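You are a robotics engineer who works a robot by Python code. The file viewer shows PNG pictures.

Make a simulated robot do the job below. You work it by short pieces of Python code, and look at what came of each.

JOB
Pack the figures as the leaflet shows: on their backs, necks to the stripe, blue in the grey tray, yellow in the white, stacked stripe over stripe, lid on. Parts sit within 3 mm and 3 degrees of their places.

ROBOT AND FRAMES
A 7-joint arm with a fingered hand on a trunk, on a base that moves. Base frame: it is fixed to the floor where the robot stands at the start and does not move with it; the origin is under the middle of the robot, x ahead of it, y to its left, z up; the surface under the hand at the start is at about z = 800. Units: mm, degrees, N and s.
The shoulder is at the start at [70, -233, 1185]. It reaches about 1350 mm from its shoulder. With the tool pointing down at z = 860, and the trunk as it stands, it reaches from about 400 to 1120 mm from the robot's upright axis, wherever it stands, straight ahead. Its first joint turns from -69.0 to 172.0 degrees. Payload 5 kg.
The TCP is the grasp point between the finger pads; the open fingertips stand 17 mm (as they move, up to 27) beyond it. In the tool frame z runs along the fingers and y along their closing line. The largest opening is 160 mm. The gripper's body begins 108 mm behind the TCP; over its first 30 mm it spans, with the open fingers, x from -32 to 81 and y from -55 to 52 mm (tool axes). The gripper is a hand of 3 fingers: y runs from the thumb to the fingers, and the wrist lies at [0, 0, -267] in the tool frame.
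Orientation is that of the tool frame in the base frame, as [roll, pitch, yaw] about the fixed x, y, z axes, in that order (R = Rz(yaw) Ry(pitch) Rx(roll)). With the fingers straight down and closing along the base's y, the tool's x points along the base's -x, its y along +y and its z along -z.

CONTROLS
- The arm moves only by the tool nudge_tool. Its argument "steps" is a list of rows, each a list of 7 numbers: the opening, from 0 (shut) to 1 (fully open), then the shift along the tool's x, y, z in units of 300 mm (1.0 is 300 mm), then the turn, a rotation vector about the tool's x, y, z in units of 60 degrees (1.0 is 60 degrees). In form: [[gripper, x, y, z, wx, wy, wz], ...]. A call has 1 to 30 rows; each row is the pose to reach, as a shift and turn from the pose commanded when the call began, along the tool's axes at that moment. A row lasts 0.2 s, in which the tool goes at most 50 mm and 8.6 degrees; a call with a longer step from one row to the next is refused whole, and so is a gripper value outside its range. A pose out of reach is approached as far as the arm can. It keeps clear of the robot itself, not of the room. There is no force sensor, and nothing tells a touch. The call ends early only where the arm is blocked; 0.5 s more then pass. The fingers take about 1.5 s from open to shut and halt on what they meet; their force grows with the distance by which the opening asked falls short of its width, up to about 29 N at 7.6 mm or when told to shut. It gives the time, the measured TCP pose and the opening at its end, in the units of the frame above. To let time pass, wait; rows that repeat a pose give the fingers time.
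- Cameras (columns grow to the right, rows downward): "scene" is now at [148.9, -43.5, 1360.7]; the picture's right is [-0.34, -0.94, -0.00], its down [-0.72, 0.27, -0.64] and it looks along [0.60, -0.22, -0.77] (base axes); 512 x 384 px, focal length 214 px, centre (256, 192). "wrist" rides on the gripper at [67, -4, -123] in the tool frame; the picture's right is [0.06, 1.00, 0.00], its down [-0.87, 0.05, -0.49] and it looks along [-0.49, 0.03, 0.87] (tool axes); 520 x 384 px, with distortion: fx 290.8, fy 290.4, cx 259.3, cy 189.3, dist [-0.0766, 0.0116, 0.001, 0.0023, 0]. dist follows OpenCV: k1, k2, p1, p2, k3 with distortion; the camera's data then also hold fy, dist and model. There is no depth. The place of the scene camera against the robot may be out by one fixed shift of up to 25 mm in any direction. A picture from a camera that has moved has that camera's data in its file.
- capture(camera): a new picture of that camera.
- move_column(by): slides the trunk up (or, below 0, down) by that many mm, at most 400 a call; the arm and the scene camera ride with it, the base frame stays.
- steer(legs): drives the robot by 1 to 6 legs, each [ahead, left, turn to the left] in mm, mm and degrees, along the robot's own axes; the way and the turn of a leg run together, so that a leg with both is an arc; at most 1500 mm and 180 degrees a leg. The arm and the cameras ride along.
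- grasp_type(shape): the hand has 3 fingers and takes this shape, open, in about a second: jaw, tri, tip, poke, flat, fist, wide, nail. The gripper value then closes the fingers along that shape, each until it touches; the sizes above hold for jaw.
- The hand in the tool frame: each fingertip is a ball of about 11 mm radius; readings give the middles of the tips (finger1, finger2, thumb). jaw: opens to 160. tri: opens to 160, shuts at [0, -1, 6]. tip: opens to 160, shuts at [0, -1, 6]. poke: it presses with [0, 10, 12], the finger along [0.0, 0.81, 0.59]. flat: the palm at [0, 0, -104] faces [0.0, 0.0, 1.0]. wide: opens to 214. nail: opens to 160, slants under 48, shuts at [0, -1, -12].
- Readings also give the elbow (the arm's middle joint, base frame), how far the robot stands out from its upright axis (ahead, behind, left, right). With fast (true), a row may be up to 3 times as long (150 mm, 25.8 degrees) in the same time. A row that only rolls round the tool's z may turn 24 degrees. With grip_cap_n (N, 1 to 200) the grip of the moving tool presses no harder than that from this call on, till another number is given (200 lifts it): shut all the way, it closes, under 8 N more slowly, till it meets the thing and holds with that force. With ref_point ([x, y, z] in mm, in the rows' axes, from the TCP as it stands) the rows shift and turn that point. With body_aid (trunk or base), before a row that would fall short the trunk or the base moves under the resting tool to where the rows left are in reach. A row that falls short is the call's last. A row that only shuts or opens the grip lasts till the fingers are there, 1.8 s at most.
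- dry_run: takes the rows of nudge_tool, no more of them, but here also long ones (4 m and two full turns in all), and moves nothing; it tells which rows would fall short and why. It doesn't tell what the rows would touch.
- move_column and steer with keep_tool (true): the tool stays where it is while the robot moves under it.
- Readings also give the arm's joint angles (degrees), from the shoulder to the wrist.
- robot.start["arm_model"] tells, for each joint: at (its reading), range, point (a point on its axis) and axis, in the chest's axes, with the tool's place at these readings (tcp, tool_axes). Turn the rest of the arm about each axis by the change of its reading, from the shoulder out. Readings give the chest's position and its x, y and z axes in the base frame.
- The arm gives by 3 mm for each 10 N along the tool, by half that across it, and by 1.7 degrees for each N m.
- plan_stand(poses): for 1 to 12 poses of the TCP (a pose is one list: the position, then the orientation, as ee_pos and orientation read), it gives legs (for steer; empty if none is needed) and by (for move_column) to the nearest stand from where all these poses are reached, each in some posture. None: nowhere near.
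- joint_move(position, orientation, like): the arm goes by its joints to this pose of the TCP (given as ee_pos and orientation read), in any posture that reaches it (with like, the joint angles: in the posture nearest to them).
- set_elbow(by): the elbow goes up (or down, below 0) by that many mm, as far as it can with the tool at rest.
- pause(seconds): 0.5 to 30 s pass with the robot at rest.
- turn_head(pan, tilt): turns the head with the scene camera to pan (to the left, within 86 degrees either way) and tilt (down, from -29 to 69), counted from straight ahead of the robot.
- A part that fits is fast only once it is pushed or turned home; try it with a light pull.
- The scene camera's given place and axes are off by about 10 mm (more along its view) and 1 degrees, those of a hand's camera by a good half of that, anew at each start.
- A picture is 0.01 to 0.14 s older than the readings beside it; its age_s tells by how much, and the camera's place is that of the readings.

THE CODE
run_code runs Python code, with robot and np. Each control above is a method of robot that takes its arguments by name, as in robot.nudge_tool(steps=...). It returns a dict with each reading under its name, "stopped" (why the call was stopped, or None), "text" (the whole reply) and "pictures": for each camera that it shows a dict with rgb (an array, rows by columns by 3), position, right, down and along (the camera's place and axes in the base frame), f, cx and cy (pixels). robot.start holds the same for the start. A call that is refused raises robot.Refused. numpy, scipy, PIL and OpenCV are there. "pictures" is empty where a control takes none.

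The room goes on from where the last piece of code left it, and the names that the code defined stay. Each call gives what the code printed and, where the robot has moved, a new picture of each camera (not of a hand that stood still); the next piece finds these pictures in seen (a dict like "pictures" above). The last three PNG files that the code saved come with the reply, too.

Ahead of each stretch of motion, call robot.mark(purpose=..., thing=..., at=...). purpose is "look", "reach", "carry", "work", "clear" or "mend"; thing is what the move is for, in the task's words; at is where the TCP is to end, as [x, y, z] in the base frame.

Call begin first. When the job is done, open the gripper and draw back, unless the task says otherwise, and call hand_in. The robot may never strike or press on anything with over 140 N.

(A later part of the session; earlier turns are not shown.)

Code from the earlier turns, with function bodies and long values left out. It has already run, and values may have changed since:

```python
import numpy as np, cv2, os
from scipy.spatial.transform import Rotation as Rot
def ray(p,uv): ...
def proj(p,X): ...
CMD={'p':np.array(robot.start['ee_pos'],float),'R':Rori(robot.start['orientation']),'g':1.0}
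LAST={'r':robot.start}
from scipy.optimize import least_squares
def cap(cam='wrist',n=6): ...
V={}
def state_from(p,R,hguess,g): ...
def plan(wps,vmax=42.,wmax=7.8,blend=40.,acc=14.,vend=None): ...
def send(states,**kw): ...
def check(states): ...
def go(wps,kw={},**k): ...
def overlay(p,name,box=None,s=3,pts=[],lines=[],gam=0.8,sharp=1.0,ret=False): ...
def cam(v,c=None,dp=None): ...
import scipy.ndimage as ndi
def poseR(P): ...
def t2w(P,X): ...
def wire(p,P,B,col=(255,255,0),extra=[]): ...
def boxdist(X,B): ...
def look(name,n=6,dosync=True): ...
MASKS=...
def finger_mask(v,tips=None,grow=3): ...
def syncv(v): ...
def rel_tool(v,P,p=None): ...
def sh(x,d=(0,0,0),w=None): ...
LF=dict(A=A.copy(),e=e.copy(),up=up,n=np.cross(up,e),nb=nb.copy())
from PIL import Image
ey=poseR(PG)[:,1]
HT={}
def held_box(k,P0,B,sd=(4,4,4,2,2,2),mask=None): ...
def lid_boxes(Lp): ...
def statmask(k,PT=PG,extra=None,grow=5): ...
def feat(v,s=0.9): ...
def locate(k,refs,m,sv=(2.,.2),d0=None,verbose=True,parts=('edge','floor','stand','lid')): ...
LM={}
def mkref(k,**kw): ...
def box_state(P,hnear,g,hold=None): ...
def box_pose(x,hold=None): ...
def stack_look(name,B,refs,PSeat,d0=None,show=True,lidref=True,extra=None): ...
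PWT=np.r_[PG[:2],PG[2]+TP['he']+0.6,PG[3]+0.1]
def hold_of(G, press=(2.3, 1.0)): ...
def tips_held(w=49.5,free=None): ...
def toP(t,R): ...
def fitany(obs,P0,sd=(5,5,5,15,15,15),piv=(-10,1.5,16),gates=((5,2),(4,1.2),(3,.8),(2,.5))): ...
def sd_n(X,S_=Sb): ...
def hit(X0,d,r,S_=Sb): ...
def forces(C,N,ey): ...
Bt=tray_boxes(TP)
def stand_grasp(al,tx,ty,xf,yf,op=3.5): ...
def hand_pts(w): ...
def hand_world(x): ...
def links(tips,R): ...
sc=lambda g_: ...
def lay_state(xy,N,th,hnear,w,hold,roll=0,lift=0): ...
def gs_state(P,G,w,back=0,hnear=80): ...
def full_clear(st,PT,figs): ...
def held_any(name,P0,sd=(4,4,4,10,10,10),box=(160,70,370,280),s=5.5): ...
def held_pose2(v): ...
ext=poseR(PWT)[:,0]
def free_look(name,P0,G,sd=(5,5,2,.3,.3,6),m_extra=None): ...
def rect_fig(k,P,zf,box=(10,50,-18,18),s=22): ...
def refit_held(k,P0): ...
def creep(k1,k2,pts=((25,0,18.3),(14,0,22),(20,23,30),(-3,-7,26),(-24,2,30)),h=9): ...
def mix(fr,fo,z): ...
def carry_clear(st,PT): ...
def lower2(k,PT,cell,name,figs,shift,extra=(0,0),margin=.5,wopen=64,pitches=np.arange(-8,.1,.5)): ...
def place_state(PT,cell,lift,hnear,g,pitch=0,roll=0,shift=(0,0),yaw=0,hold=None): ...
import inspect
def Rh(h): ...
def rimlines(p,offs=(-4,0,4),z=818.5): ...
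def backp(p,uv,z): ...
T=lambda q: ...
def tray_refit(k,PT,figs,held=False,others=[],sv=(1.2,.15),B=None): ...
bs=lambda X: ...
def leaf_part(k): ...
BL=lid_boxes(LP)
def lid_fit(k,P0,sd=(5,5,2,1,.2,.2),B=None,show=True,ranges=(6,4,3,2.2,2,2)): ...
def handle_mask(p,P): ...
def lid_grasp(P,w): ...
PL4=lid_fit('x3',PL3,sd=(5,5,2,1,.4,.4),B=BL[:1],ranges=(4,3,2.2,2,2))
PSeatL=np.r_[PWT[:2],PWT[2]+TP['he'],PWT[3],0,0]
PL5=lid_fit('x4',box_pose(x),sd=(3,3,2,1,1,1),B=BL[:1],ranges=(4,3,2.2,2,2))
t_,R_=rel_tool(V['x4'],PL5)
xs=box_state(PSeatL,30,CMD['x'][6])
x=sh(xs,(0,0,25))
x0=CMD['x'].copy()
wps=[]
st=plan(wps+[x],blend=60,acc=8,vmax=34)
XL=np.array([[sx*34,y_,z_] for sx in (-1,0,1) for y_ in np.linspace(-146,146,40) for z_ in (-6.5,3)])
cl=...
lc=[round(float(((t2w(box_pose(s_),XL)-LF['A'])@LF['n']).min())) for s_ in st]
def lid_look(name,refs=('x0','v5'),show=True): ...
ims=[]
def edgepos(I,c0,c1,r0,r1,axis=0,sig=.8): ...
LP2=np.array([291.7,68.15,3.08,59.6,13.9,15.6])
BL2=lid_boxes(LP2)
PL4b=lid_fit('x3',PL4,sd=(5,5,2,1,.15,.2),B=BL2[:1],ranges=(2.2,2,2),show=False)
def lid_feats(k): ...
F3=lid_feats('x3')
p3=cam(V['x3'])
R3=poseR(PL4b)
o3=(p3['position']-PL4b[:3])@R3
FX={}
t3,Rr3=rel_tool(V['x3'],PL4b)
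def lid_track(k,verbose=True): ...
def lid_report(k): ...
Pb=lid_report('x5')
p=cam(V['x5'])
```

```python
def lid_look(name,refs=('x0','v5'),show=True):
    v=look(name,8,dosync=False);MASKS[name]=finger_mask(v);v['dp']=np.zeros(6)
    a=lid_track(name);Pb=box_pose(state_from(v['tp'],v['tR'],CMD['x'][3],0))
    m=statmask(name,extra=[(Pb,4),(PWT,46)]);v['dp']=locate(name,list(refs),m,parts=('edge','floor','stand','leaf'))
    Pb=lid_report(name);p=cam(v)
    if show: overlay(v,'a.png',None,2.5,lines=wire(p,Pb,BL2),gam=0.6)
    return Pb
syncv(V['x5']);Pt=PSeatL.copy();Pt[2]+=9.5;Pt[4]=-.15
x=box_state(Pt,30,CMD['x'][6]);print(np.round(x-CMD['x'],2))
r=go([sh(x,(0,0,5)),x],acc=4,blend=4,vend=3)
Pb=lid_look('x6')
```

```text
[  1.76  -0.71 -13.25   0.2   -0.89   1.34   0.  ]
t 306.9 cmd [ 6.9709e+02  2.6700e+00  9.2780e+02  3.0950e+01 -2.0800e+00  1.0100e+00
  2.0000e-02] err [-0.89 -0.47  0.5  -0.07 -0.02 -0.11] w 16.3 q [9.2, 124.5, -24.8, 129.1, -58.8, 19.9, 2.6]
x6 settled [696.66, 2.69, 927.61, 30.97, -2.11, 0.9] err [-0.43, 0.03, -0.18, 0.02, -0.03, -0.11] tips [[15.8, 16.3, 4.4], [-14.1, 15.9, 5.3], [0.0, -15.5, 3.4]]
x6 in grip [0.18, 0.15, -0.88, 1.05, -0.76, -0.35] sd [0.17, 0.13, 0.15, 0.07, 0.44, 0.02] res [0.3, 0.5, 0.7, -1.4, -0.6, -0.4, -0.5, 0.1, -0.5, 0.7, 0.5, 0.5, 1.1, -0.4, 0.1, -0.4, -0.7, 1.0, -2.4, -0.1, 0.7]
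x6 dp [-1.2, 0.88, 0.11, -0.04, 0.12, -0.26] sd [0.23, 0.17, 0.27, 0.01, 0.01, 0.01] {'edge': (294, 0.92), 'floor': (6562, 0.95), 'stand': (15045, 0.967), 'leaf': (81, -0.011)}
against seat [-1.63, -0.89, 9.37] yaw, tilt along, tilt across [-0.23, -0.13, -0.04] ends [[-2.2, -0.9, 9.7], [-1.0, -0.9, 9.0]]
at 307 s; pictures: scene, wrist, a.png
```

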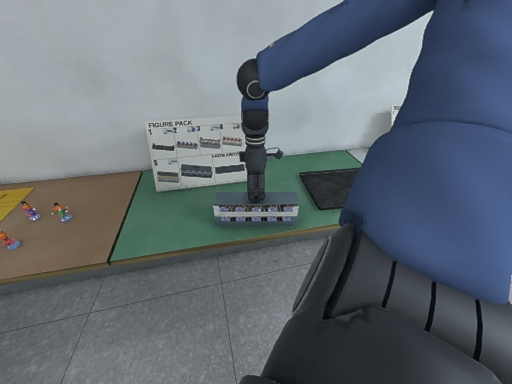

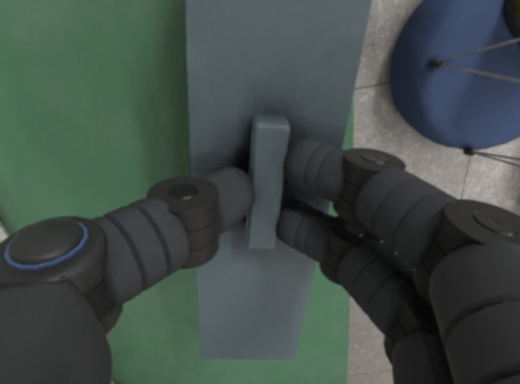

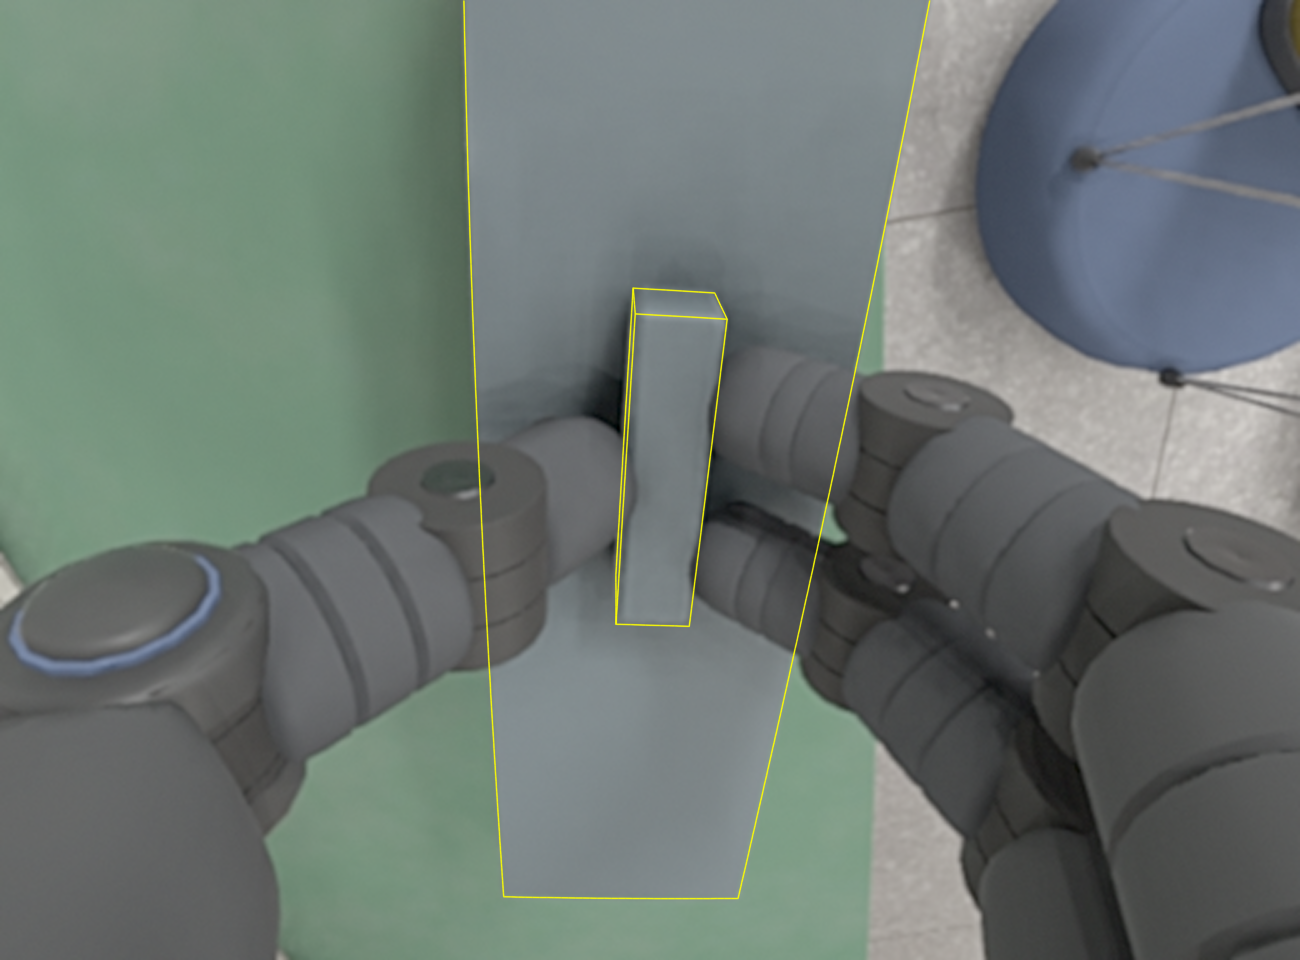

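```python
def against(k,dp):
    v=V[k];x=state_from(v['tp']+dp[:3],Rot.from_rotvec(dp[3:],degrees=True).as_matrix()@v['tR'],CMD['x'][3],0);Pb=box_pose(x)
    return np.round((Pb[:3]-PSeatL[:3])@poseR(PSeatL),2).tolist(),np.round(Pb[3:]-PSeatL[3:],2).tolist()
for k in ('v3','v4','u3','u5'):
    if k not in LM:
        mkref(k,extra=[(PWT,46)],use_lid=False)
for k in ('x5','x6'):
    lid_track(k,False);Pb_=box_pose(state_from(V[k]['tp'],V[k]['tR'],CMD['x'][3],0));m=statmask(k,extra=[(Pb_,4),(PWT,46)],grow=3)
    for refs in (['x0'],['v5'],['v3'],['v4'],['x0','v5','v3']):
        dp=locate(k,refs,m,parts=('edge','floor','stand'),verbose=False,sv=(3,.4));print(k,refs,against(k,dp))
for k,refs in (('v3',['x0']),('v3',['v5']),('v4',['v5']),('u5',['v5'])):
    dp=locate(k,refs,LM[k]['mask'],parts=('edge','floor','stand'),verbose=False,sv=(3,.4));print('test',k,refs,np.round((dp[:3]-V[k]['dp'][:3])@poseR(PWT),2),np.round(dp[3:]-V[k]['dp'][3:],2))
I=np.asarray(V['x6']['rgb']).copy();I[~m]=I[~m]*.5;Image.fromarray(cv2.resize(I.astype(np.uint8),None,fx=2,fy=2)).save('a.png')
```

```text
x5 ['x0'] ([-1.07, 0.35, 24.03], [-0.19, 1.14, -0.96])
x5 ['v5'] ([-1.08, 0.06, 24.6], [-0.21, 1.15, -0.89])
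x5 ['v3'] ([-0.33, 2.34, 26.73], [-0.07, 1.14, -0.96])
x5 ['v4'] ([7.59, -0.37, 19.55], [-0.29, 1.21, -0.39])
x5 ['x0', 'v5', 'v3'] ([-0.75, 0.35, 24.85], [-0.17, 1.17, -0.92])
x6 ['x0'] ([-1.61, -0.61, 8.73], [-0.21, -0.13, -0.06])
x6 ['v5'] ([-1.49, -0.71, 9.06], [-0.22, -0.13, 0.02])
x6 ['v3'] ([-0.8, 1.69, 11.33], [-0.05, -0.12, -0.06])
x6 ['v4'] ([0.11, -3.0, 10.47], [-0.19, 0.15, -0.02])
x6 ['x0', 'v5', 'v3'] ([-1.13, 0.06, 9.99], [-0.14, -0.1, -0.04])
test v3 ['x0'] [-0.81 -2.1  -3.2 ] [ 0.01  0.02 -0.14]
test v3 ['v5'] [-0.69 -2.42 -3.39] [ 0.1   0.05 -0.16]
test v4 ['v5'] [-1.69  3.16 -0.35] [-0.18  0.38 -0.1 ]
test u5 ['v5'] [-0.92 -2.17 -4.71] [ 0.17  0.11 -0.09]
at 307 s; pictures: a.png
```

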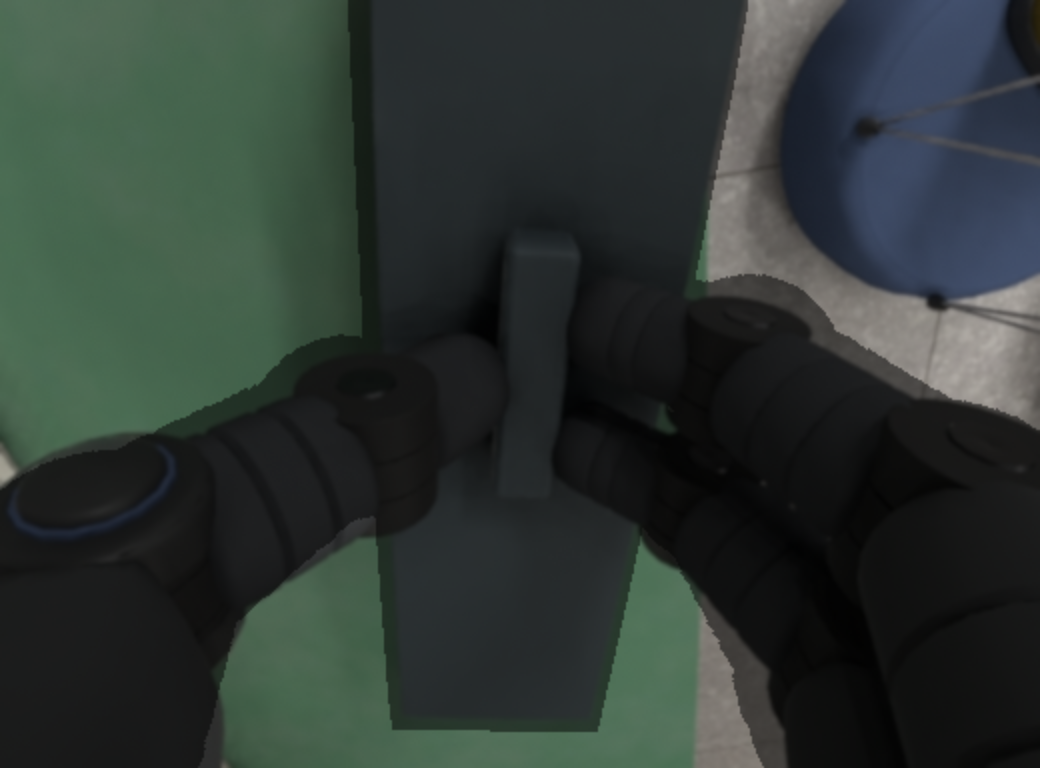

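```python
sc=cap('scene',16);I=np.asarray(sc['rgb'],np.float32)
overlay(sc,'a.png',(200,175,312,235),12,gam=0.7,sharp=0.6)
overlay(V['x6'],'b.png',(0,190,160,384),5,gam=0.7)
overlay(V['x0'],'c.png',(0,160,160,384),5,gam=0.7)
```

```text
at 307 s; pictures: a.png, b.png, c.png
```

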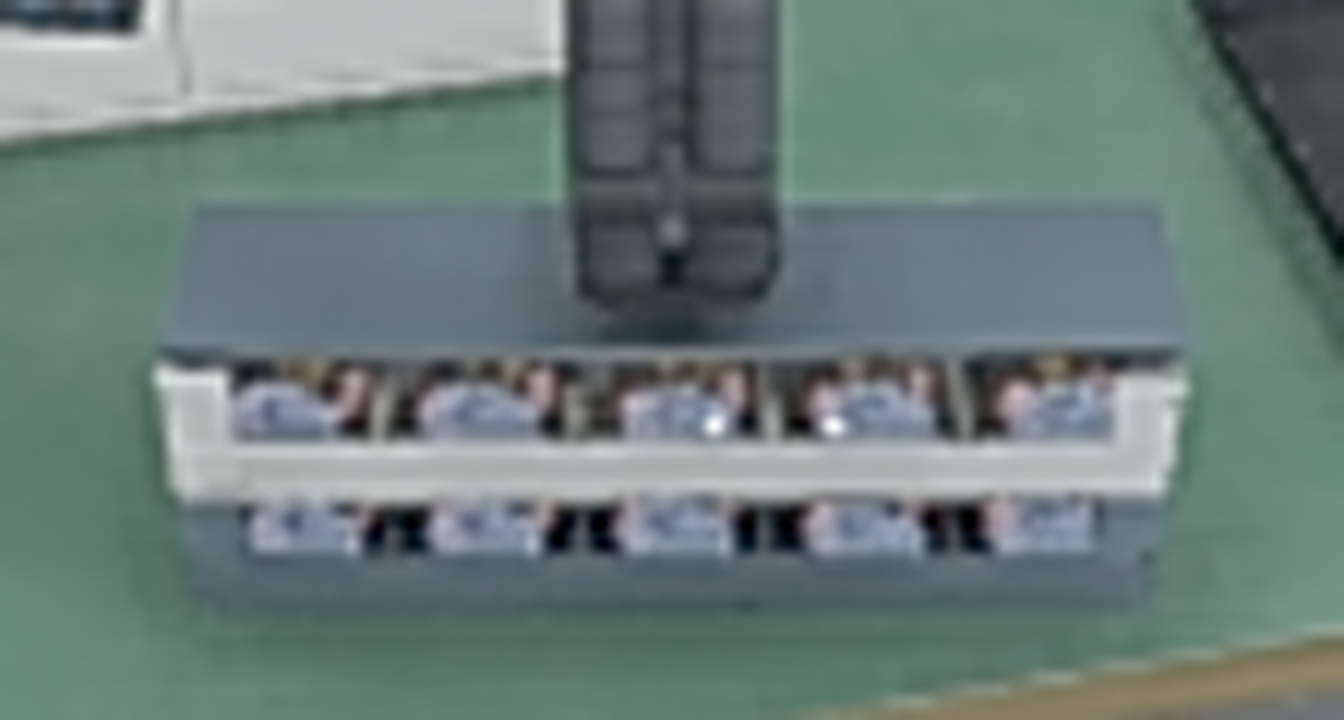

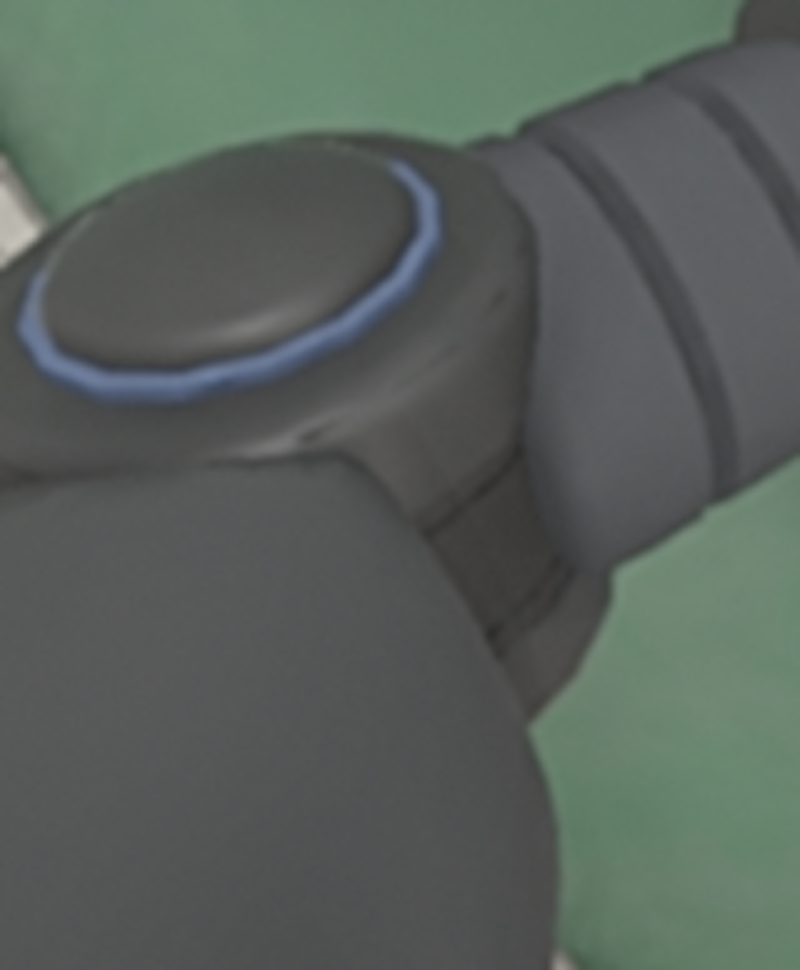

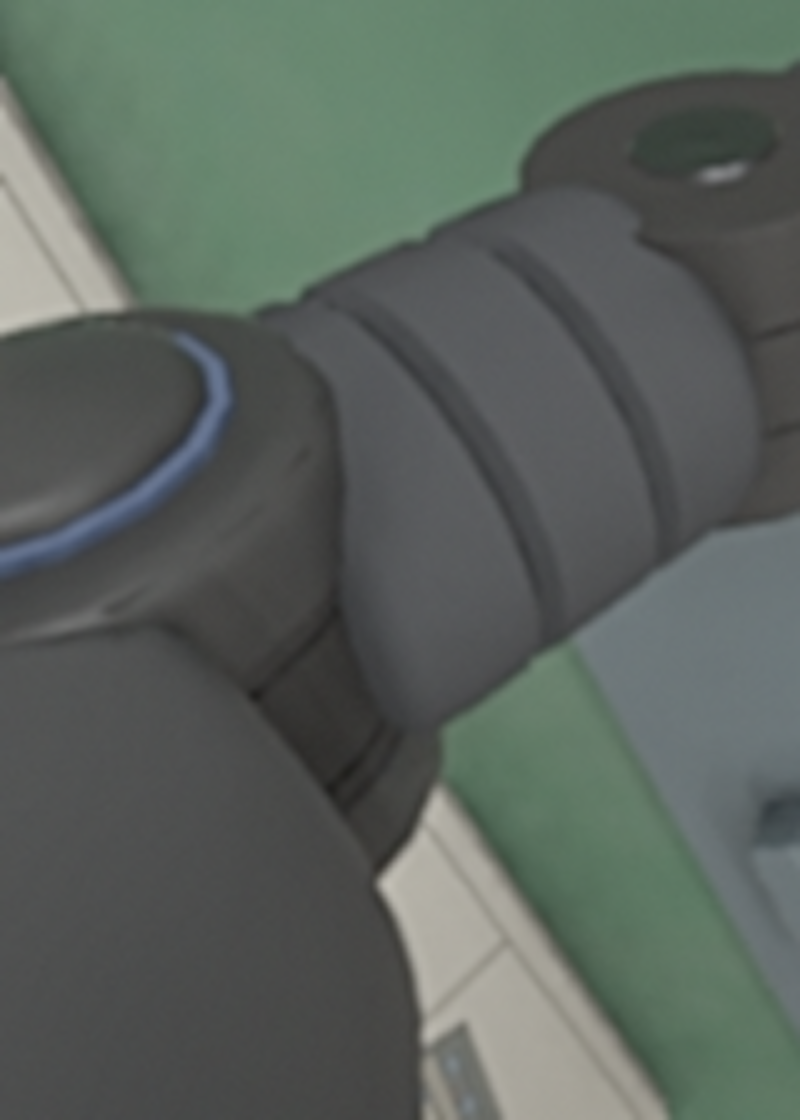

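```python
src=inspect.getsource(locate).replace("    return dp","    LAST['H']=H\n    return dp");exec(src)
def leaf_pts(k,rows):
    I=np.asarray(V[k]['rgb'],np.float32)[...,0];out=[]
    for r_ in rows:
        pr=I[r_,:45];hi=pr[:12].max();j=int(np.argmax(pr[:30]>hi*.8))
        seg=np.nonzero(pr[j:]<hi*.42)[0]
        if not len(seg): continue
        j2=j+seg[0];lo=pr[j2+1:j2+4].min();hi2=pr[max(0,j2-8):j2].max();th=(hi2+lo)/2
        jj=j2
        while pr[jj]<th: jj-=1
        if jj>=2: out.append([jj+(pr[jj]-th)/(pr[jj]-pr[jj+1]),r_])
    return np.array(out)
vn=np.array([.67582,-.73706]);ve=np.array([.73706,.67582])
def vcoord(k,uv,dp,z=801.):
    p=cam(V[k],dp=dp);d=ray(p,uv);X=p['position']+d*((z-p['position'][2])/d[:,2])[:,None];return X[:,:2]@vn,X[:,:2]@ve
ROWS={'x0':range(186,216),'v5':range(192,216),'v3':range(206,216),'x5':range(197,222),'x6':range(226,233)}
LPn={k:leaf_pts(k,r_) for k,r_ in ROWS.items()}
for k in LPn:
    a,b=vcoord(k,LPn[k],V[k]['dp']);print(k,len(a),np.round([a.mean(),a.std(),b.mean()],2),np.round(LPn[k][[0,-1]],1).tolist())
```

```text
x0 30 [7.3410e+02 1.5000e-01 5.6486e+02] [[4.3, 186.0], [21.9, 215.0]]
v5 23 [7.3380e+02 2.3000e-01 5.5824e+02] [[2.5, 193.0], [15.9, 215.0]]
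Traceback (most recent call last):
  File "code242", line 19, in <module>
    a,b=vcoord(k,LPn[k],V[k]['dp']);print(k,len(a),np.round([a.mean(),a.std(),b.mean()],2),np.round(LPn[k][[0,-1]],1).tolist())
        ~~~~~~^^^^^^^^^^^^^^^^^^^^^
  File "code242", line 15, in vcoord
    p=cam(V[k],dp=dp);d=ray(p,uv);X=p['position']+d*((z-p['position'][2])/d[:,2])[:,None];return X[:,:2]@vn,X[:,:2]@ve
                        ~~~^^^^^^
  File "code2", line 11, in ray
    n=cv2.undistortPointsIter(uv,K,d,None,None,(cv2.TERM_CRITERIA_COUNT|cv2.TERM_CRITERIA_EPS,50,1e-9)).reshape(-1,2)
      ~~~~~~~~~~~~~~~~~~~~~~~^^^^^^^^^^^^^^^^^^^^^^^^^^^^^^^^^^^^^^^^^^^^^^^^^^^^^^^^^^^^^^^^^^^^^^^^^^
cv2.error: OpenCV(4.12.0) /io/opencv/modules/calib3d/src/undistort.dispatch.cpp:347: error: (-215:Assertion failed) CV_IS_MAT(_src) && CV_IS_MAT(_dst) && (_src->rows == 1 || _src->cols == 1) && (_dst->rows == 1 || _dst->cols == 1) && _src->cols + _src->rows - 1 == _dst->rows + _dst->cols - 1 && (CV_MAT_TYPE(_src->type) == CV_32FC2 || CV_MAT_TYPE(_src->type) == CV_64FC2) && (CV_MAT_TYPE(_dst->type) == CV_32FC2 || CV_MAT_TYPE(_dst->type) == CV_64FC2) in function 'cvUndistortPointsInternal'
at 307 s; pictures: none, as the robot has not moved
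```

```python
ROWS['v3']=range(210,222);LPn={k:leaf_pts(k,r_) for k,r_ in ROWS.items()}
for k in LPn:
    if len(LPn[k]):
        a,b=vcoord(k,LPn[k],V[k]['dp']);print(k,len(a),np.round([a.mean(),a.std(),b.mean()],2),np.round(LPn[k][[0,-1]],1).tolist())
def table_pts(k,rows):
    I=np.asarray(V[k]['rgb'],np.float32);G=I[...,0]+I[...,2]-1.2*I[...,1];out=[]
    for r_ in rows:
        pr=ndi.gaussian_filter1d(G[r_-1:r_+2].mean(0),.8);g=np.gradient(pr);c0=342;i=c0+int(np.argmax(g[c0:366]));a,b,c=g[i-1:i+2];out.append([i+(a-c)/(2*(a-2*b+c)),r_])
    return np.array(out)
TPn={}
for k in ('x0','v5','v3','x5','x6'):
    TPn[k]=table_pts(k,list(range(124,134,2))+list(range(320,380,4)));a,b=vcoord(k,TPn[k],V[k]['dp'],799.5);print(k,np.round([a[:5].mean(),a[:5].std(),b[:5].mean()],2),np.round([a[5:].mean(),a[5:].std(),b[5:].mean()],2))
```

```text
x0 30 [7.3410e+02 1.5000e-01 5.6486e+02] [[4.3, 186.0], [21.9, 215.0]]
v5 23 [7.3380e+02 2.3000e-01 5.5824e+02] [[2.5, 193.0], [15.9, 215.0]]
v3 5 [7.3401e+02 1.0000e-01 5.6837e+02] [[2.2, 217.0], [4.8, 221.0]]
x5 25 [7.3422e+02 1.4000e-01 5.7441e+02] [[5.5, 197.0], [21.0, 221.0]]
x6 7 [724.88  14.4  583.71] [[37.9, 226.0], [5.1, 232.0]]
x0 [3.8872e+02 6.0000e-02 5.3982e+02] [3.8918e+02 1.8000e-01 8.6392e+02]
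v5 [3.8872e+02 2.0000e-02 5.4007e+02] [3.8888e+02 1.1000e-01 8.5495e+02]
v3 [3.8881e+02 1.0000e-02 5.4075e+02] [3.8870e+02 1.0000e-01 8.4906e+02]
x5 [3.8876e+02 8.0000e-02 5.4180e+02] [3.8913e+02 1.2000e-01 8.8018e+02]
x6 [3.8824e+02 6.0000e-02 5.3528e+02] [3.8888e+02 1.7000e-01 8.4658e+02]
at 307 s; pictures: none, as the robot has not moved
```

```python
L6=leaf_pts('x6',range(226,235));L6=L6[L6[:,0]<10];LPn['x6']=L6;print(L6,vcoord('x6',L6,V['x6']['dp']))
def fuse(k,refs=('x0','v5'),infl=3,weak=3.,rd=.7,leaf=True):
    lid_track(k,False);Pb_=box_pose(state_from(V[k]['tp'],V[k]['tR'],CMD['x'][3],0));m=statmask(k,extra=[(Pb_,4),(PWT,46)],grow=3)
    d0=locate(k,list(refs),m,parts=('floor','stand'),verbose=False,sv=(3,.4));C=np.linalg.inv(LAST['H'])*infl**2
    # floor landmarks: trust only the bearing they give
    Hh=LAST['H'];Cw=np.linalg.inv(Hh)*infl**2;Srot=-np.linalg.solve(Hh[3:,3:],Hh[3:,:3]);Mx=np.vstack([np.eye(3),Srot]);C=Cw+Mx@Mx.T*weak**2
    Wt=np.linalg.cholesky(np.linalg.inv(C)).T
    def res(dp):
        a,_=vcoord(k,TPn[k],dp,799.5);r=[(a[:5].mean()-388.74)/.15,(a[5:].mean()-388.98)/.25]
        if leaf: r.append((vcoord(k,LPn[k],dp)[0].mean()-734.0)/.3)
        return np.r_[r,Wt@(dp-d0),(dp[:3]-[-.3,.5,-.5])/rd,(dp[3:]-[0,.12,-.25])/.08]
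    s=least_squares(res,d0);sd=np.sqrt(np.diag(np.linalg.inv(s.jac.T@s.jac)));print(k,np.round(s.x,2).tolist(),'sd',np.round(sd,2).tolist(),'res',np.round(s.fun,1).tolist());print('   ',against(k,s.x));return s.x
for k in ('x5','x6'):
    for rd in (.7,3): d=fuse(k,rd=rd)
# scene camera: middle of the lid's ends against the middle of the white tray's ends
I=np.asarray(sc['rgb'],np.float32);Gs=I[...,1]-(I[...,0]+I[...,2])/2
def cross(pr,c0):
    lo,hi=pr[:2].mean(),pr[-2:].mean();return c0-.5+((pr-hi)/(lo-hi)).sum()
for r_ in list(range(193,204))+list(range(207,224)):
    xl_=216.5-(r_-192)*.25 if r_<205 else 212.8+(r_-206)*.2;xr_=296.5+(r_-192)*.2 if r_<205 else 298.8-(r_-206)*.2
    cl,cr=int(xl_)-4,int(xr_)-4
    a,b=cross(Gs[r_,cl:cl+9],cl),cross(Gs[r_,cr:cr+10],cr);print(r_,round(a,2),round(b,2),round((a+b)/2,2))
```

```text
[[  2.95238096 228.        ]
 [  3.34328359 229.        ]
 [  3.83870965 230.        ]
 [  4.45390069 231.        ]
 [  5.08730159 232.        ]
 [  5.87323946 233.        ]
 [  7.12781955 234.        ]] (array([733.19269882, 733.4819128 , 733.66009032, 733.71015043,
       733.74135751, 733.6079708 , 732.96605533]), array([581.17947793, 582.37405785, 583.59058839, 584.83158734,
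       586.08037634, 587.35904156, 588.71942284]))
x5 [0.09, -0.06, 0.68, 0.01, 0.15, -0.23] sd [0.48, 0.42, 0.21, 0.02, 0.03, 0.02] res [-0.2, 0.2, -0.5, 0.1, -0.1, -0.5, 0.8, 0.1, -0.5, 0.6, -0.8, 1.7, 0.1, 0.4, 0.2]
    ([-1.24, -1.07, 22.48], [-0.22, 1.23, -0.88])
x5 [0.07, -0.12, 0.79, 0.01, 0.15, -0.23] sd [0.97, 0.84, 0.23, 0.04, 0.05, 0.03] res [-0.2, 0.2, 0.0, 0.0, -0.0, -0.5, 0.8, 0.1, -0.5, 0.1, -0.2, 0.4, 0.1, 0.4, 0.2]
    ([-1.19, -1.11, 22.59], [-0.22, 1.23, -0.88])
x6 [-0.61, 0.68, 0.19, -0.02, 0.14, -0.23] sd [0.48, 0.42, 0.21, 0.02, 0.03, 0.03] res [-0.3, 0.8, -0.2, 0.1, -0.1, 0.2, 0.9, 0.6, 0.1, -0.4, 0.3, 1.0, -0.3, 0.2, 0.2]
    ([-1.16, -0.49, 9.45], [-0.2, -0.14, -0.02])
x6 [-0.8, 0.54, 0.23, -0.02, 0.13, -0.24] sd [0.95, 0.81, 0.22, 0.04, 0.05, 0.04] res [-0.5, 0.8, -0.0, 0.0, -0.1, 0.2, 0.9, 0.6, 0.0, -0.2, 0.0, 0.2, -0.2, 0.1, 0.2]
    ([-1.13, -0.72, 9.49], [-0.21, -0.13, -0.02])
193 215.35 296.41 255.88
194 215.14 296.72 255.93
195 214.79 296.96 255.88
196 214.61 297.18 255.89
197 214.48 297.44 255.96
198 214.28 297.79 256.04
199 213.84 298.16 256.0
200 213.56 298.35 255.95
201 213.37 298.46 255.92
202 213.22 298.69 255.96
203 212.95 298.69 255.82
207 212.58 298.14 255.36
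208 212.72 298.05 255.39
209 212.84 297.97 255.4
210 212.87 297.88 255.38
211 212.96 297.77 255.37
212 213.18 297.7 255.44
213 213.24 297.55 255.39
214 213.4 297.36 255.38
215 213.55 297.15 255.35
216 213.86 296.85 255.35
217 214.44 296.57 255.51
218 214.64 296.38 255.51
219 214.77 296.22 255.5
220 214.8 296.04 255.42
221 214.91 295.8 255.35
222 215.31 295.72 255.51
223 215.41 295.68 255.55
at 307 s; pictures: none, as the robot has not moved
```

```python
def scene_mid(sc,lr=range(194,203),tr=range(208,216)):
    I=np.asarray(sc['rgb'],np.float32);Gs=I[...,1]-(I[...,0]+I[...,2])/2;o=[]
    for rows in (lr,tr):
        m_=[]
        for r_ in rows:
            xl_=216.5-(r_-192)*.25 if r_<206 else 212.8+(r_-206)*.2;xr_=296.5+(r_-192)*.2 if r_<206 else 298.8-(r_-206)*.2
            cl,cr=int(xl_)-4,int(xr_)-4;m_.append((cross(Gs[r_,cl:cl+9],cl)+cross(Gs[r_,cr:cr+10],cr))/2)
        o.append(np.mean(m_))
    print('scene: lid mid %.2f tray mid %.2f -> y %.1f'%(o[0],o[1],-(o[0]-o[1])*3.4));return o
scene_mid(sc)
x0=CMD['x'].copy();x=sh(x0,ext*1.05+ey*1.3+np.array([0,0,-1.6]));x[3]+=.22
r=send([x0+(x-x0)*.6,x])
v=look('x7',8,dosync=False);MASKS['x7']=finger_mask(v);v['dp']=np.zeros(6);lid_track('x7')
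L7=leaf_pts('x7',range(226,236));L7=L7[(L7[:,0]<6.5)];LPn['x7']=L7;TPn['x7']=table_pts('x7',list(range(124,134,2))+list(range(320,380,4)));print(np.round(L7,1).tolist())
v['dp']=fuse('x7',leaf=len(L7)>1);fuse('x7',rd=3,leaf=len(L7)>1)
sc=cap('scene',16);scene_mid(sc,lr=range(195,203))
```

```text
scene: lid mid 255.95 tray mid 255.39 -> y -1.9
t 307.5 cmd [ 6.9875e+02  2.4200e+00  9.2620e+02  3.1170e+01 -2.0800e+00  1.0100e+00
  2.0000e-02] err [-0.35 -0.62  1.3  -0.29 -0.02 -0.11] w 16.3 q [8.8, 124.3, -24.5, 128.9, -58.9, 19.8, 2.6]
x7 settled [698.86, 3.43, 926.14, 31.07, -2.12, 0.96] err [0.11, 1.01, -0.05, -0.1, -0.04, -0.05] tips [[15.8, 16.3, 4.4], [-14.1, 15.9, 5.3], [0.0, -15.5, 3.4]]
x7 in grip [0.18, 0.11, -0.8, 1.02, -0.72, -0.36] sd [0.16, 0.13, 0.15, 0.06, 0.41, 0.02] res [0.5, 0.1, 0.7, -1.2, -0.3, -0.8, -0.5, -0.4, -0.0, 0.8, 1.0, 0.6, 0.8, 0.1, -0.3, -1.4, -0.6, 0.7, -2.0, -0.0, 0.6]
[[3.0, 228.0], [3.3, 229.0], [3.8, 230.0], [4.4, 231.0], [4.9, 232.0], [5.7, 233.0]]
x7 [-0.0, 0.17, 0.18, -0.02, 0.14, -0.33] sd [0.48, 0.42, 0.21, 0.02, 0.03, 0.03] res [-0.7, 1.0, -0.4, 0.1, -0.2, 1.2, 0.8, 0.7, 0.9, 0.4, -0.5, 1.0, -0.2, 0.2, -1.0]
    ([0.06, 1.98, 8.06], [-0.2, -0.23, 0.03])
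x7 [0.11, 0.22, 0.25, -0.02, 0.14, -0.33] sd [0.94, 0.81, 0.22, 0.04, 0.05, 0.04] res [-0.7, 1.0, -0.1, 0.1, -0.1, 1.1, 0.8, 0.8, 1.0, 0.1, -0.1, 0.2, -0.3, 0.3, -1.0]
    ([0.07, 2.1, 8.12], [-0.2, -0.23, 0.02])
scene: lid mid 255.40 tray mid 255.41 -> y 0.1
at 308 s; pictures: scene, wrist
```

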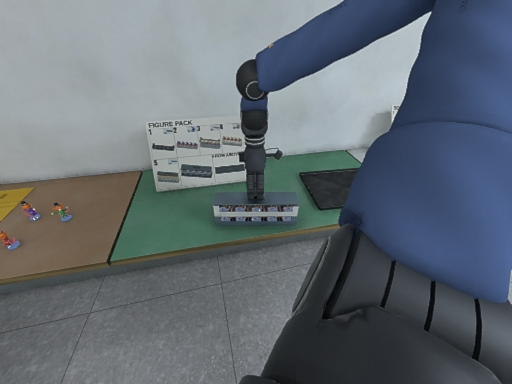

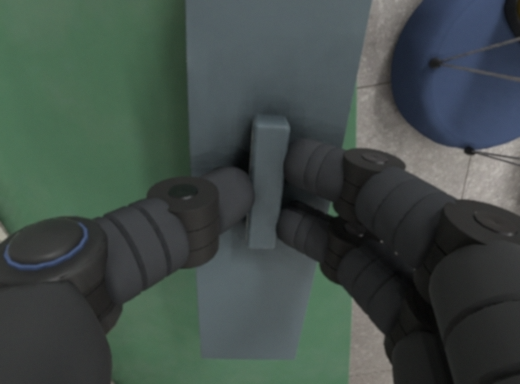

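```python
x0=CMD['x'].copy();x=sh(x0,-ey*.6+np.array([0,0,-8.1]));x[3]+=.25
xa=sh(x,(0,0,7.1));st=[xa,sh(x,(0,0,5.3)),sh(x,(0,0,3.2)),sh(x,(0,0,1.3)),x]
robot.mark(purpose='carry',thing='lid',at=[float(q) for q in x[:3]])
r=send(st)
v=look('x8',8,dosync=False);MASKS['x8']=finger_mask(v);v['dp']=np.zeros(6);lid_track('x8')
TPn['x8']=table_pts('x8',list(range(124,134,2))+list(range(320,380,4)))
v['dp']=fuse('x8',leaf=False)
sc=cap('scene',16);scene_mid(sc,lr=range(196,204));overlay(sc,'a.png',(200,175,312,235),12,gam=0.7,sharp=0.6)
```

```text
t 309.0 cmd [ 6.9823e+02  2.1200e+00  9.1810e+02  3.1420e+01 -2.0800e+00  1.0100e+00
  2.0000e-02] err [-0.43 -0.52  0.7  -0.04 -0.12 -0.01] w 16.3 q [8.4, 123.7, -24.9, 128.8, -58.7, 19.0, 2.1]
x8 settled [698.62, 1.58, 917.53, 31.56, -2.25, 0.82] err [0.39, -0.54, -0.57, 0.14, -0.17, -0.19] tips [[15.8, 16.3, 4.4], [-14.1, 15.9, 5.3], [0.0, -15.5, 3.4]]
x8 in grip [0.29, 0.14, -0.86, 1.19, -0.59, -0.6] sd [0.14, 0.13, 0.14, 0.06, 0.37, 0.02] res [0.8, 0.3, 0.3, -1.7, -0.5, -0.9, -0.0, 0.0, -0.8, 0.6, 1.4, 0.5, 1.0, -0.4, -0.0, -0.5, -0.6, 0.6, -1.6, -0.1, 0.7]
x8 [-1.07, 0.9, -0.36, -0.08, 0.22, -0.33] sd [0.49, 0.46, 0.65, 0.03, 0.03, 0.03] res [-0.5, 1.1, 0.1, -0.1, 0.7, 2.1, 1.1, 0.5, -1.1, 0.6, 0.2, -1.0, 1.2, -1.0]
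    ([0.39, 0.37, -1.17], [0.04, -0.02, 0.28])
scene: lid mid 255.60 tray mid 255.50 -> y -0.3
at 309 s; pictures: scene, wrist, a.png
```

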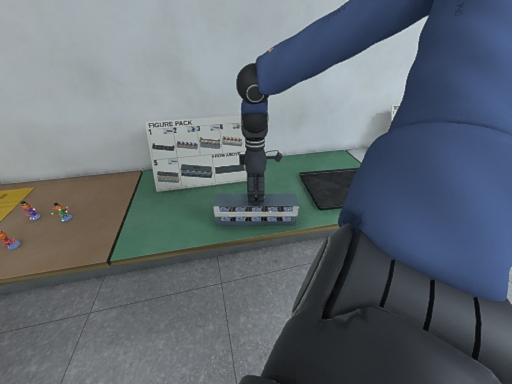

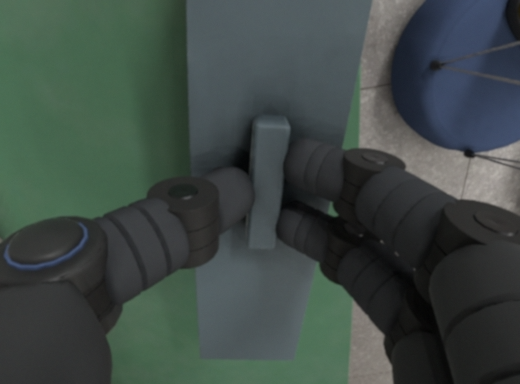

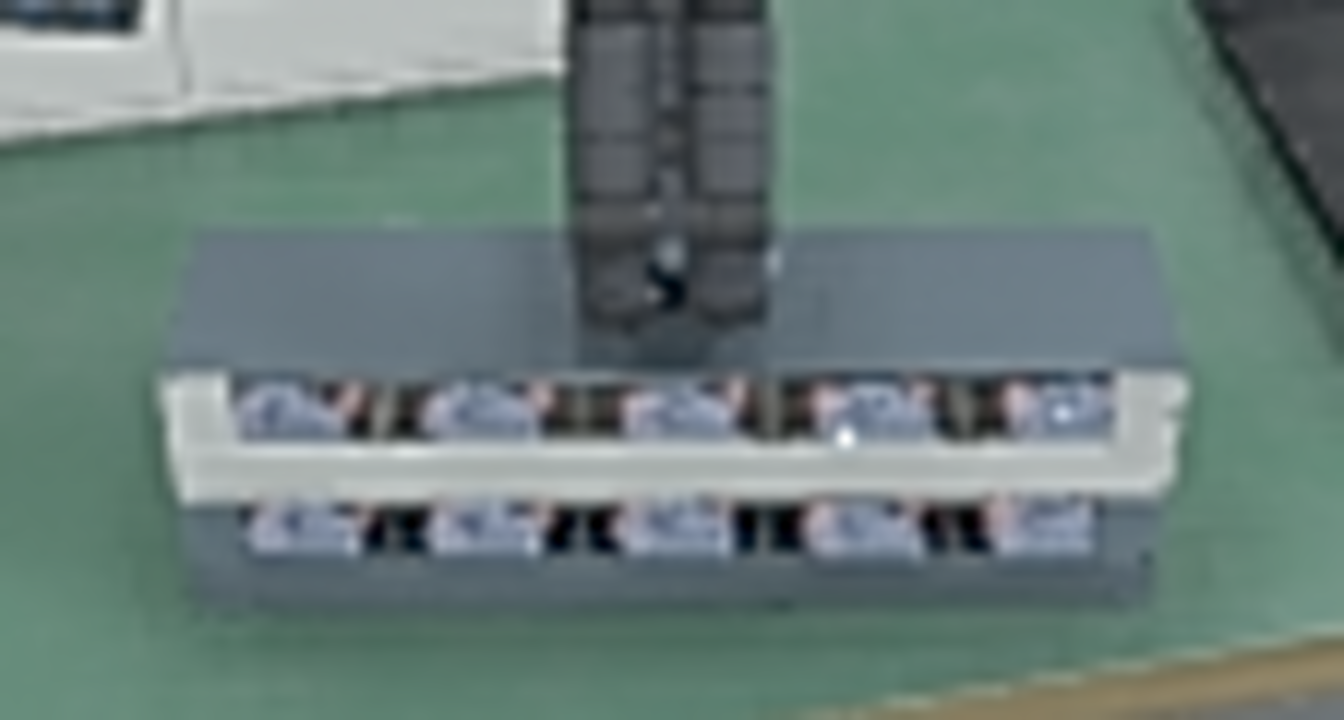

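```python
x0=CMD['x'].copy()
robot.mark(purpose='work',thing='lid',at=[float(q) for q in x0[:3]-[0,0,2.5]])
r=send([sh(x0,(0,0,-1.2)),sh(x0,(0,0,-2.5)),sh(x0,(0,0,-2.5))])
v=look('x9',8,dosync=False);MASKS['x9']=finger_mask(v);v['dp']=np.zeros(6);lid_track('x9')
TPn['x9']=table_pts('x9',list(range(124,134,2))+list(range(320,380,4)));v['dp']=fuse('x9',leaf=False)
st=[sh(x0,(0,0,-1),14),sh(x0,(0,0,0),28),sh(x0,(0,0,1),42),sh(x0,(0,0,7),52),sh(x0,(0,0,20),60),sh(x0,(0,0,38),66),sh(x0,(0,0,52),70),sh(x0,(0,0,58),70)]
robot.mark(purpose='clear',thing='lid',at=[float(q) for q in st[-1][:3]])
r=send(st)
v=look('x10',8,dosync=False);MASKS['x10']=finger_mask(v);v['dp']=np.zeros(6)
m=statmask('x10',extra=[(PSeatL,4),(PWT,46)]);v['dp']=locate('x10',['x0','v5'],m,parts=('edge','floor','stand','leaf'))
PLf=lid_fit('x10',PSeatL,sd=(3,3,3,1,.5,.5),B=BL2,ranges=(3,2.2,2,2),show=False)
overlay(v,'b.png',None,2.5,lines=wire(cam(v),PSeatL,BL2),gam=0.6)
sc=cap('scene',16);scene_mid(sc,lr=range(196,204));overlay(sc,'a.png',(200,175,312,235),12,gam=0.7,sharp=0.6)
```

```text
t 309.6 cmd [ 6.9823e+02  2.1200e+00  9.1560e+02  3.1420e+01 -2.0800e+00  1.0100e+00
  2.0000e-02] err [-0.13 -0.52  2.9  -0.03 -0.02 -0.31] w 16.4 q [8.4, 123.7, -24.9, 128.8, -58.6, 18.8, 2.1]
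x9 settled [698.49, 1.4, 917.37, 31.53, -2.08, 0.85] err [0.26, -0.72, 1.77, 0.11, 0.0, -0.17] tips [[15.8, 16.3, 4.4], [-14.1, 15.9, 5.3], [0.0, -15.5, 3.4]]
x9 in grip [0.22, 0.07, -0.7, 1.13, -0.53, -0.57] sd [0.16, 0.12, 0.15, 0.06, 0.42, 0.02] res [0.8, 0.4, 0.6, -1.6, -1.2, -0.6, -0.1, -0.8, 0.1, 0.2, 1.0, 1.0, 0.7, -0.5, -0.2, -0.5, -0.8, 0.7, -1.9, 0.5, 0.1]
x9 [-0.69, 1.0, -0.35, -0.02, 0.15, -0.33] sd [0.49, 0.46, 0.65, 0.03, 0.03, 0.03] res [-0.7, 1.3, 0.1, -0.2, 0.8, 1.9, 1.1, 0.7, -0.6, 0.7, 0.2, -0.2, 0.3, -1.0]
    ([0.56, 0.48, -1.15], [0.04, -0.01, 0.18])
t 311.7 cmd [ 6.9823e+02  2.1200e+00  9.7610e+02  3.1420e+01 -2.0800e+00  1.0100e+00
  4.4000e-01] err [-0.73 -0.72 -0.7  -0.04 -0.12 -0.11] w 69.4 q [11.0, 128.0, -22.9, 128.3, -60.0, 25.3, 1.4]
x10 settled [699.39, 2.35, 975.48, 31.47, -2.19, 0.86] err [1.16, 0.23, -0.62, 0.05, -0.11, -0.16] tips [[15.4, 45.2, 5.4], [-14.8, 44.6, 5.8], [0.6, -46.9, 5.1]]
x10 dp [-1.24, 0.24, 0.03, -0.08, 0.13, -0.22] sd [0.13, 0.09, 0.06, 0.01, 0.01, 0.01] {'edge': (764, 0.89), 'floor': (9099, 0.865), 'stand': (15029, 0.943), 'leaf': (1890, 0.981)}
d [0.08, 0.24, -0.27, 0.04, 0.05, 0.0] sd [0.2, 0.13, 0.36, 0.06, 0.16, 0.44] 271 0.13
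scene: lid mid 255.48 tray mid 255.46 -> y -0.1
at 312 s; pictures: scene, wrist, b.png, a.png
```

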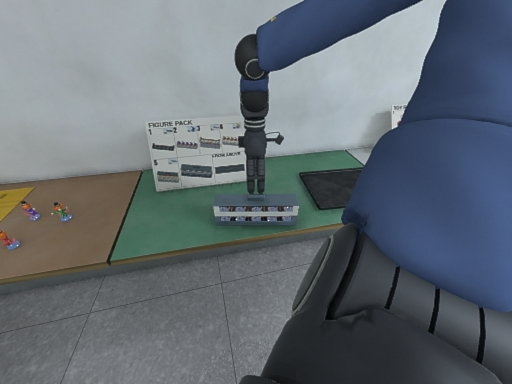

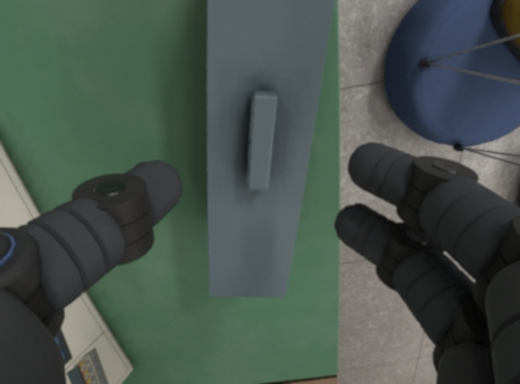

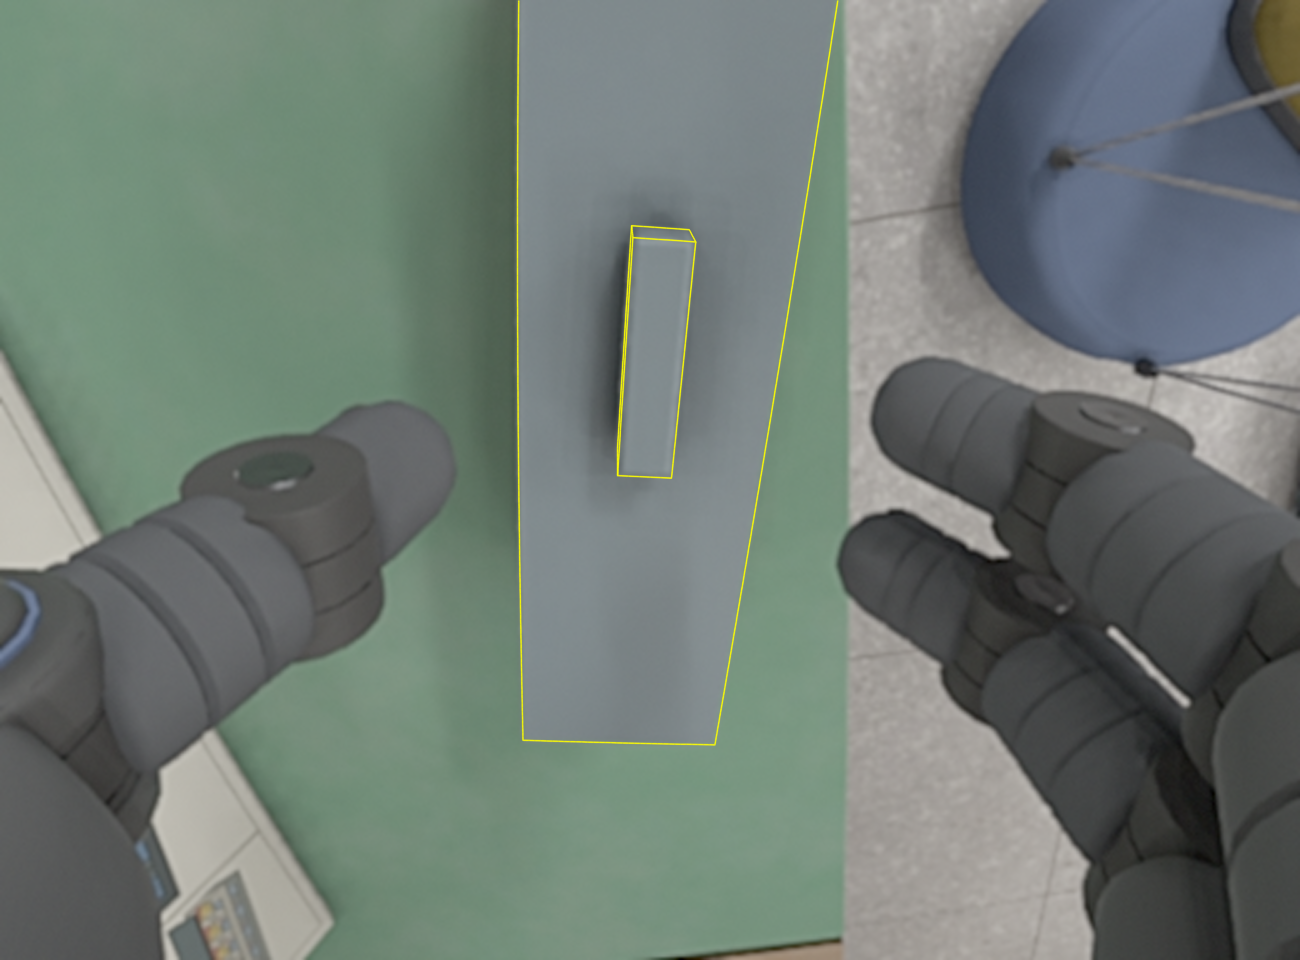

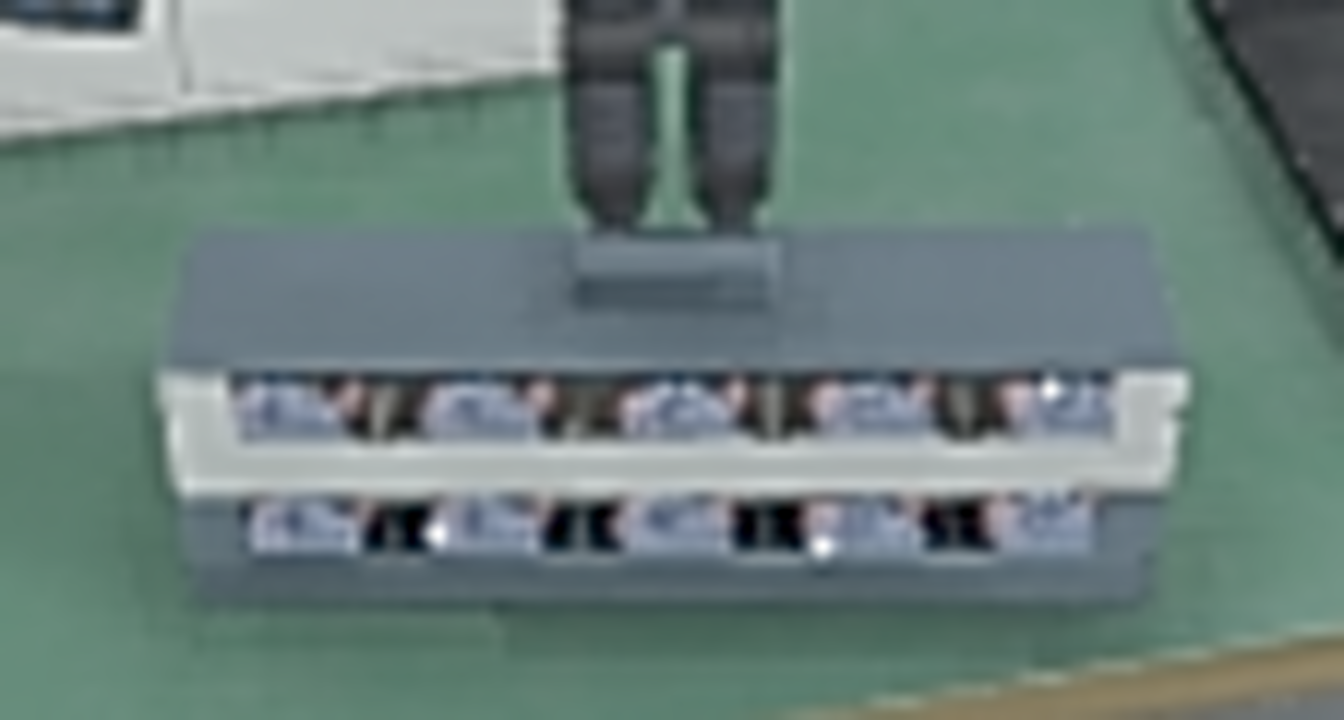

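```python
x0=CMD['x'].copy();x=sh(x0,(-90,0,75),160);x[4:6]=0
robot.mark(purpose='clear',thing='lid',at=[float(q) for q in x[:3]])
r=go([sh(x0,(-20,0,40),100),x],blend=40,acc=8)
sc=cap('scene',8);overlay(sc,'a.png',(130,100,400,250),5,gam=0.75,sharp=0.6)
```

```text
t 314.2 cmd [6.0823e+02 2.1200e+00 1.0511e+03 3.1420e+01 0.0000e+00 0.0000e+00
 1.0000e+00] err [-1.43  0.08  1.3  -0.02  0.   -0.1 ] w 158.0 q [29.4, 135.2, -30.7, 134.8, -65.3, 30.6, -3.2]
at 314 s; pictures: scene, wrist, a.png
```

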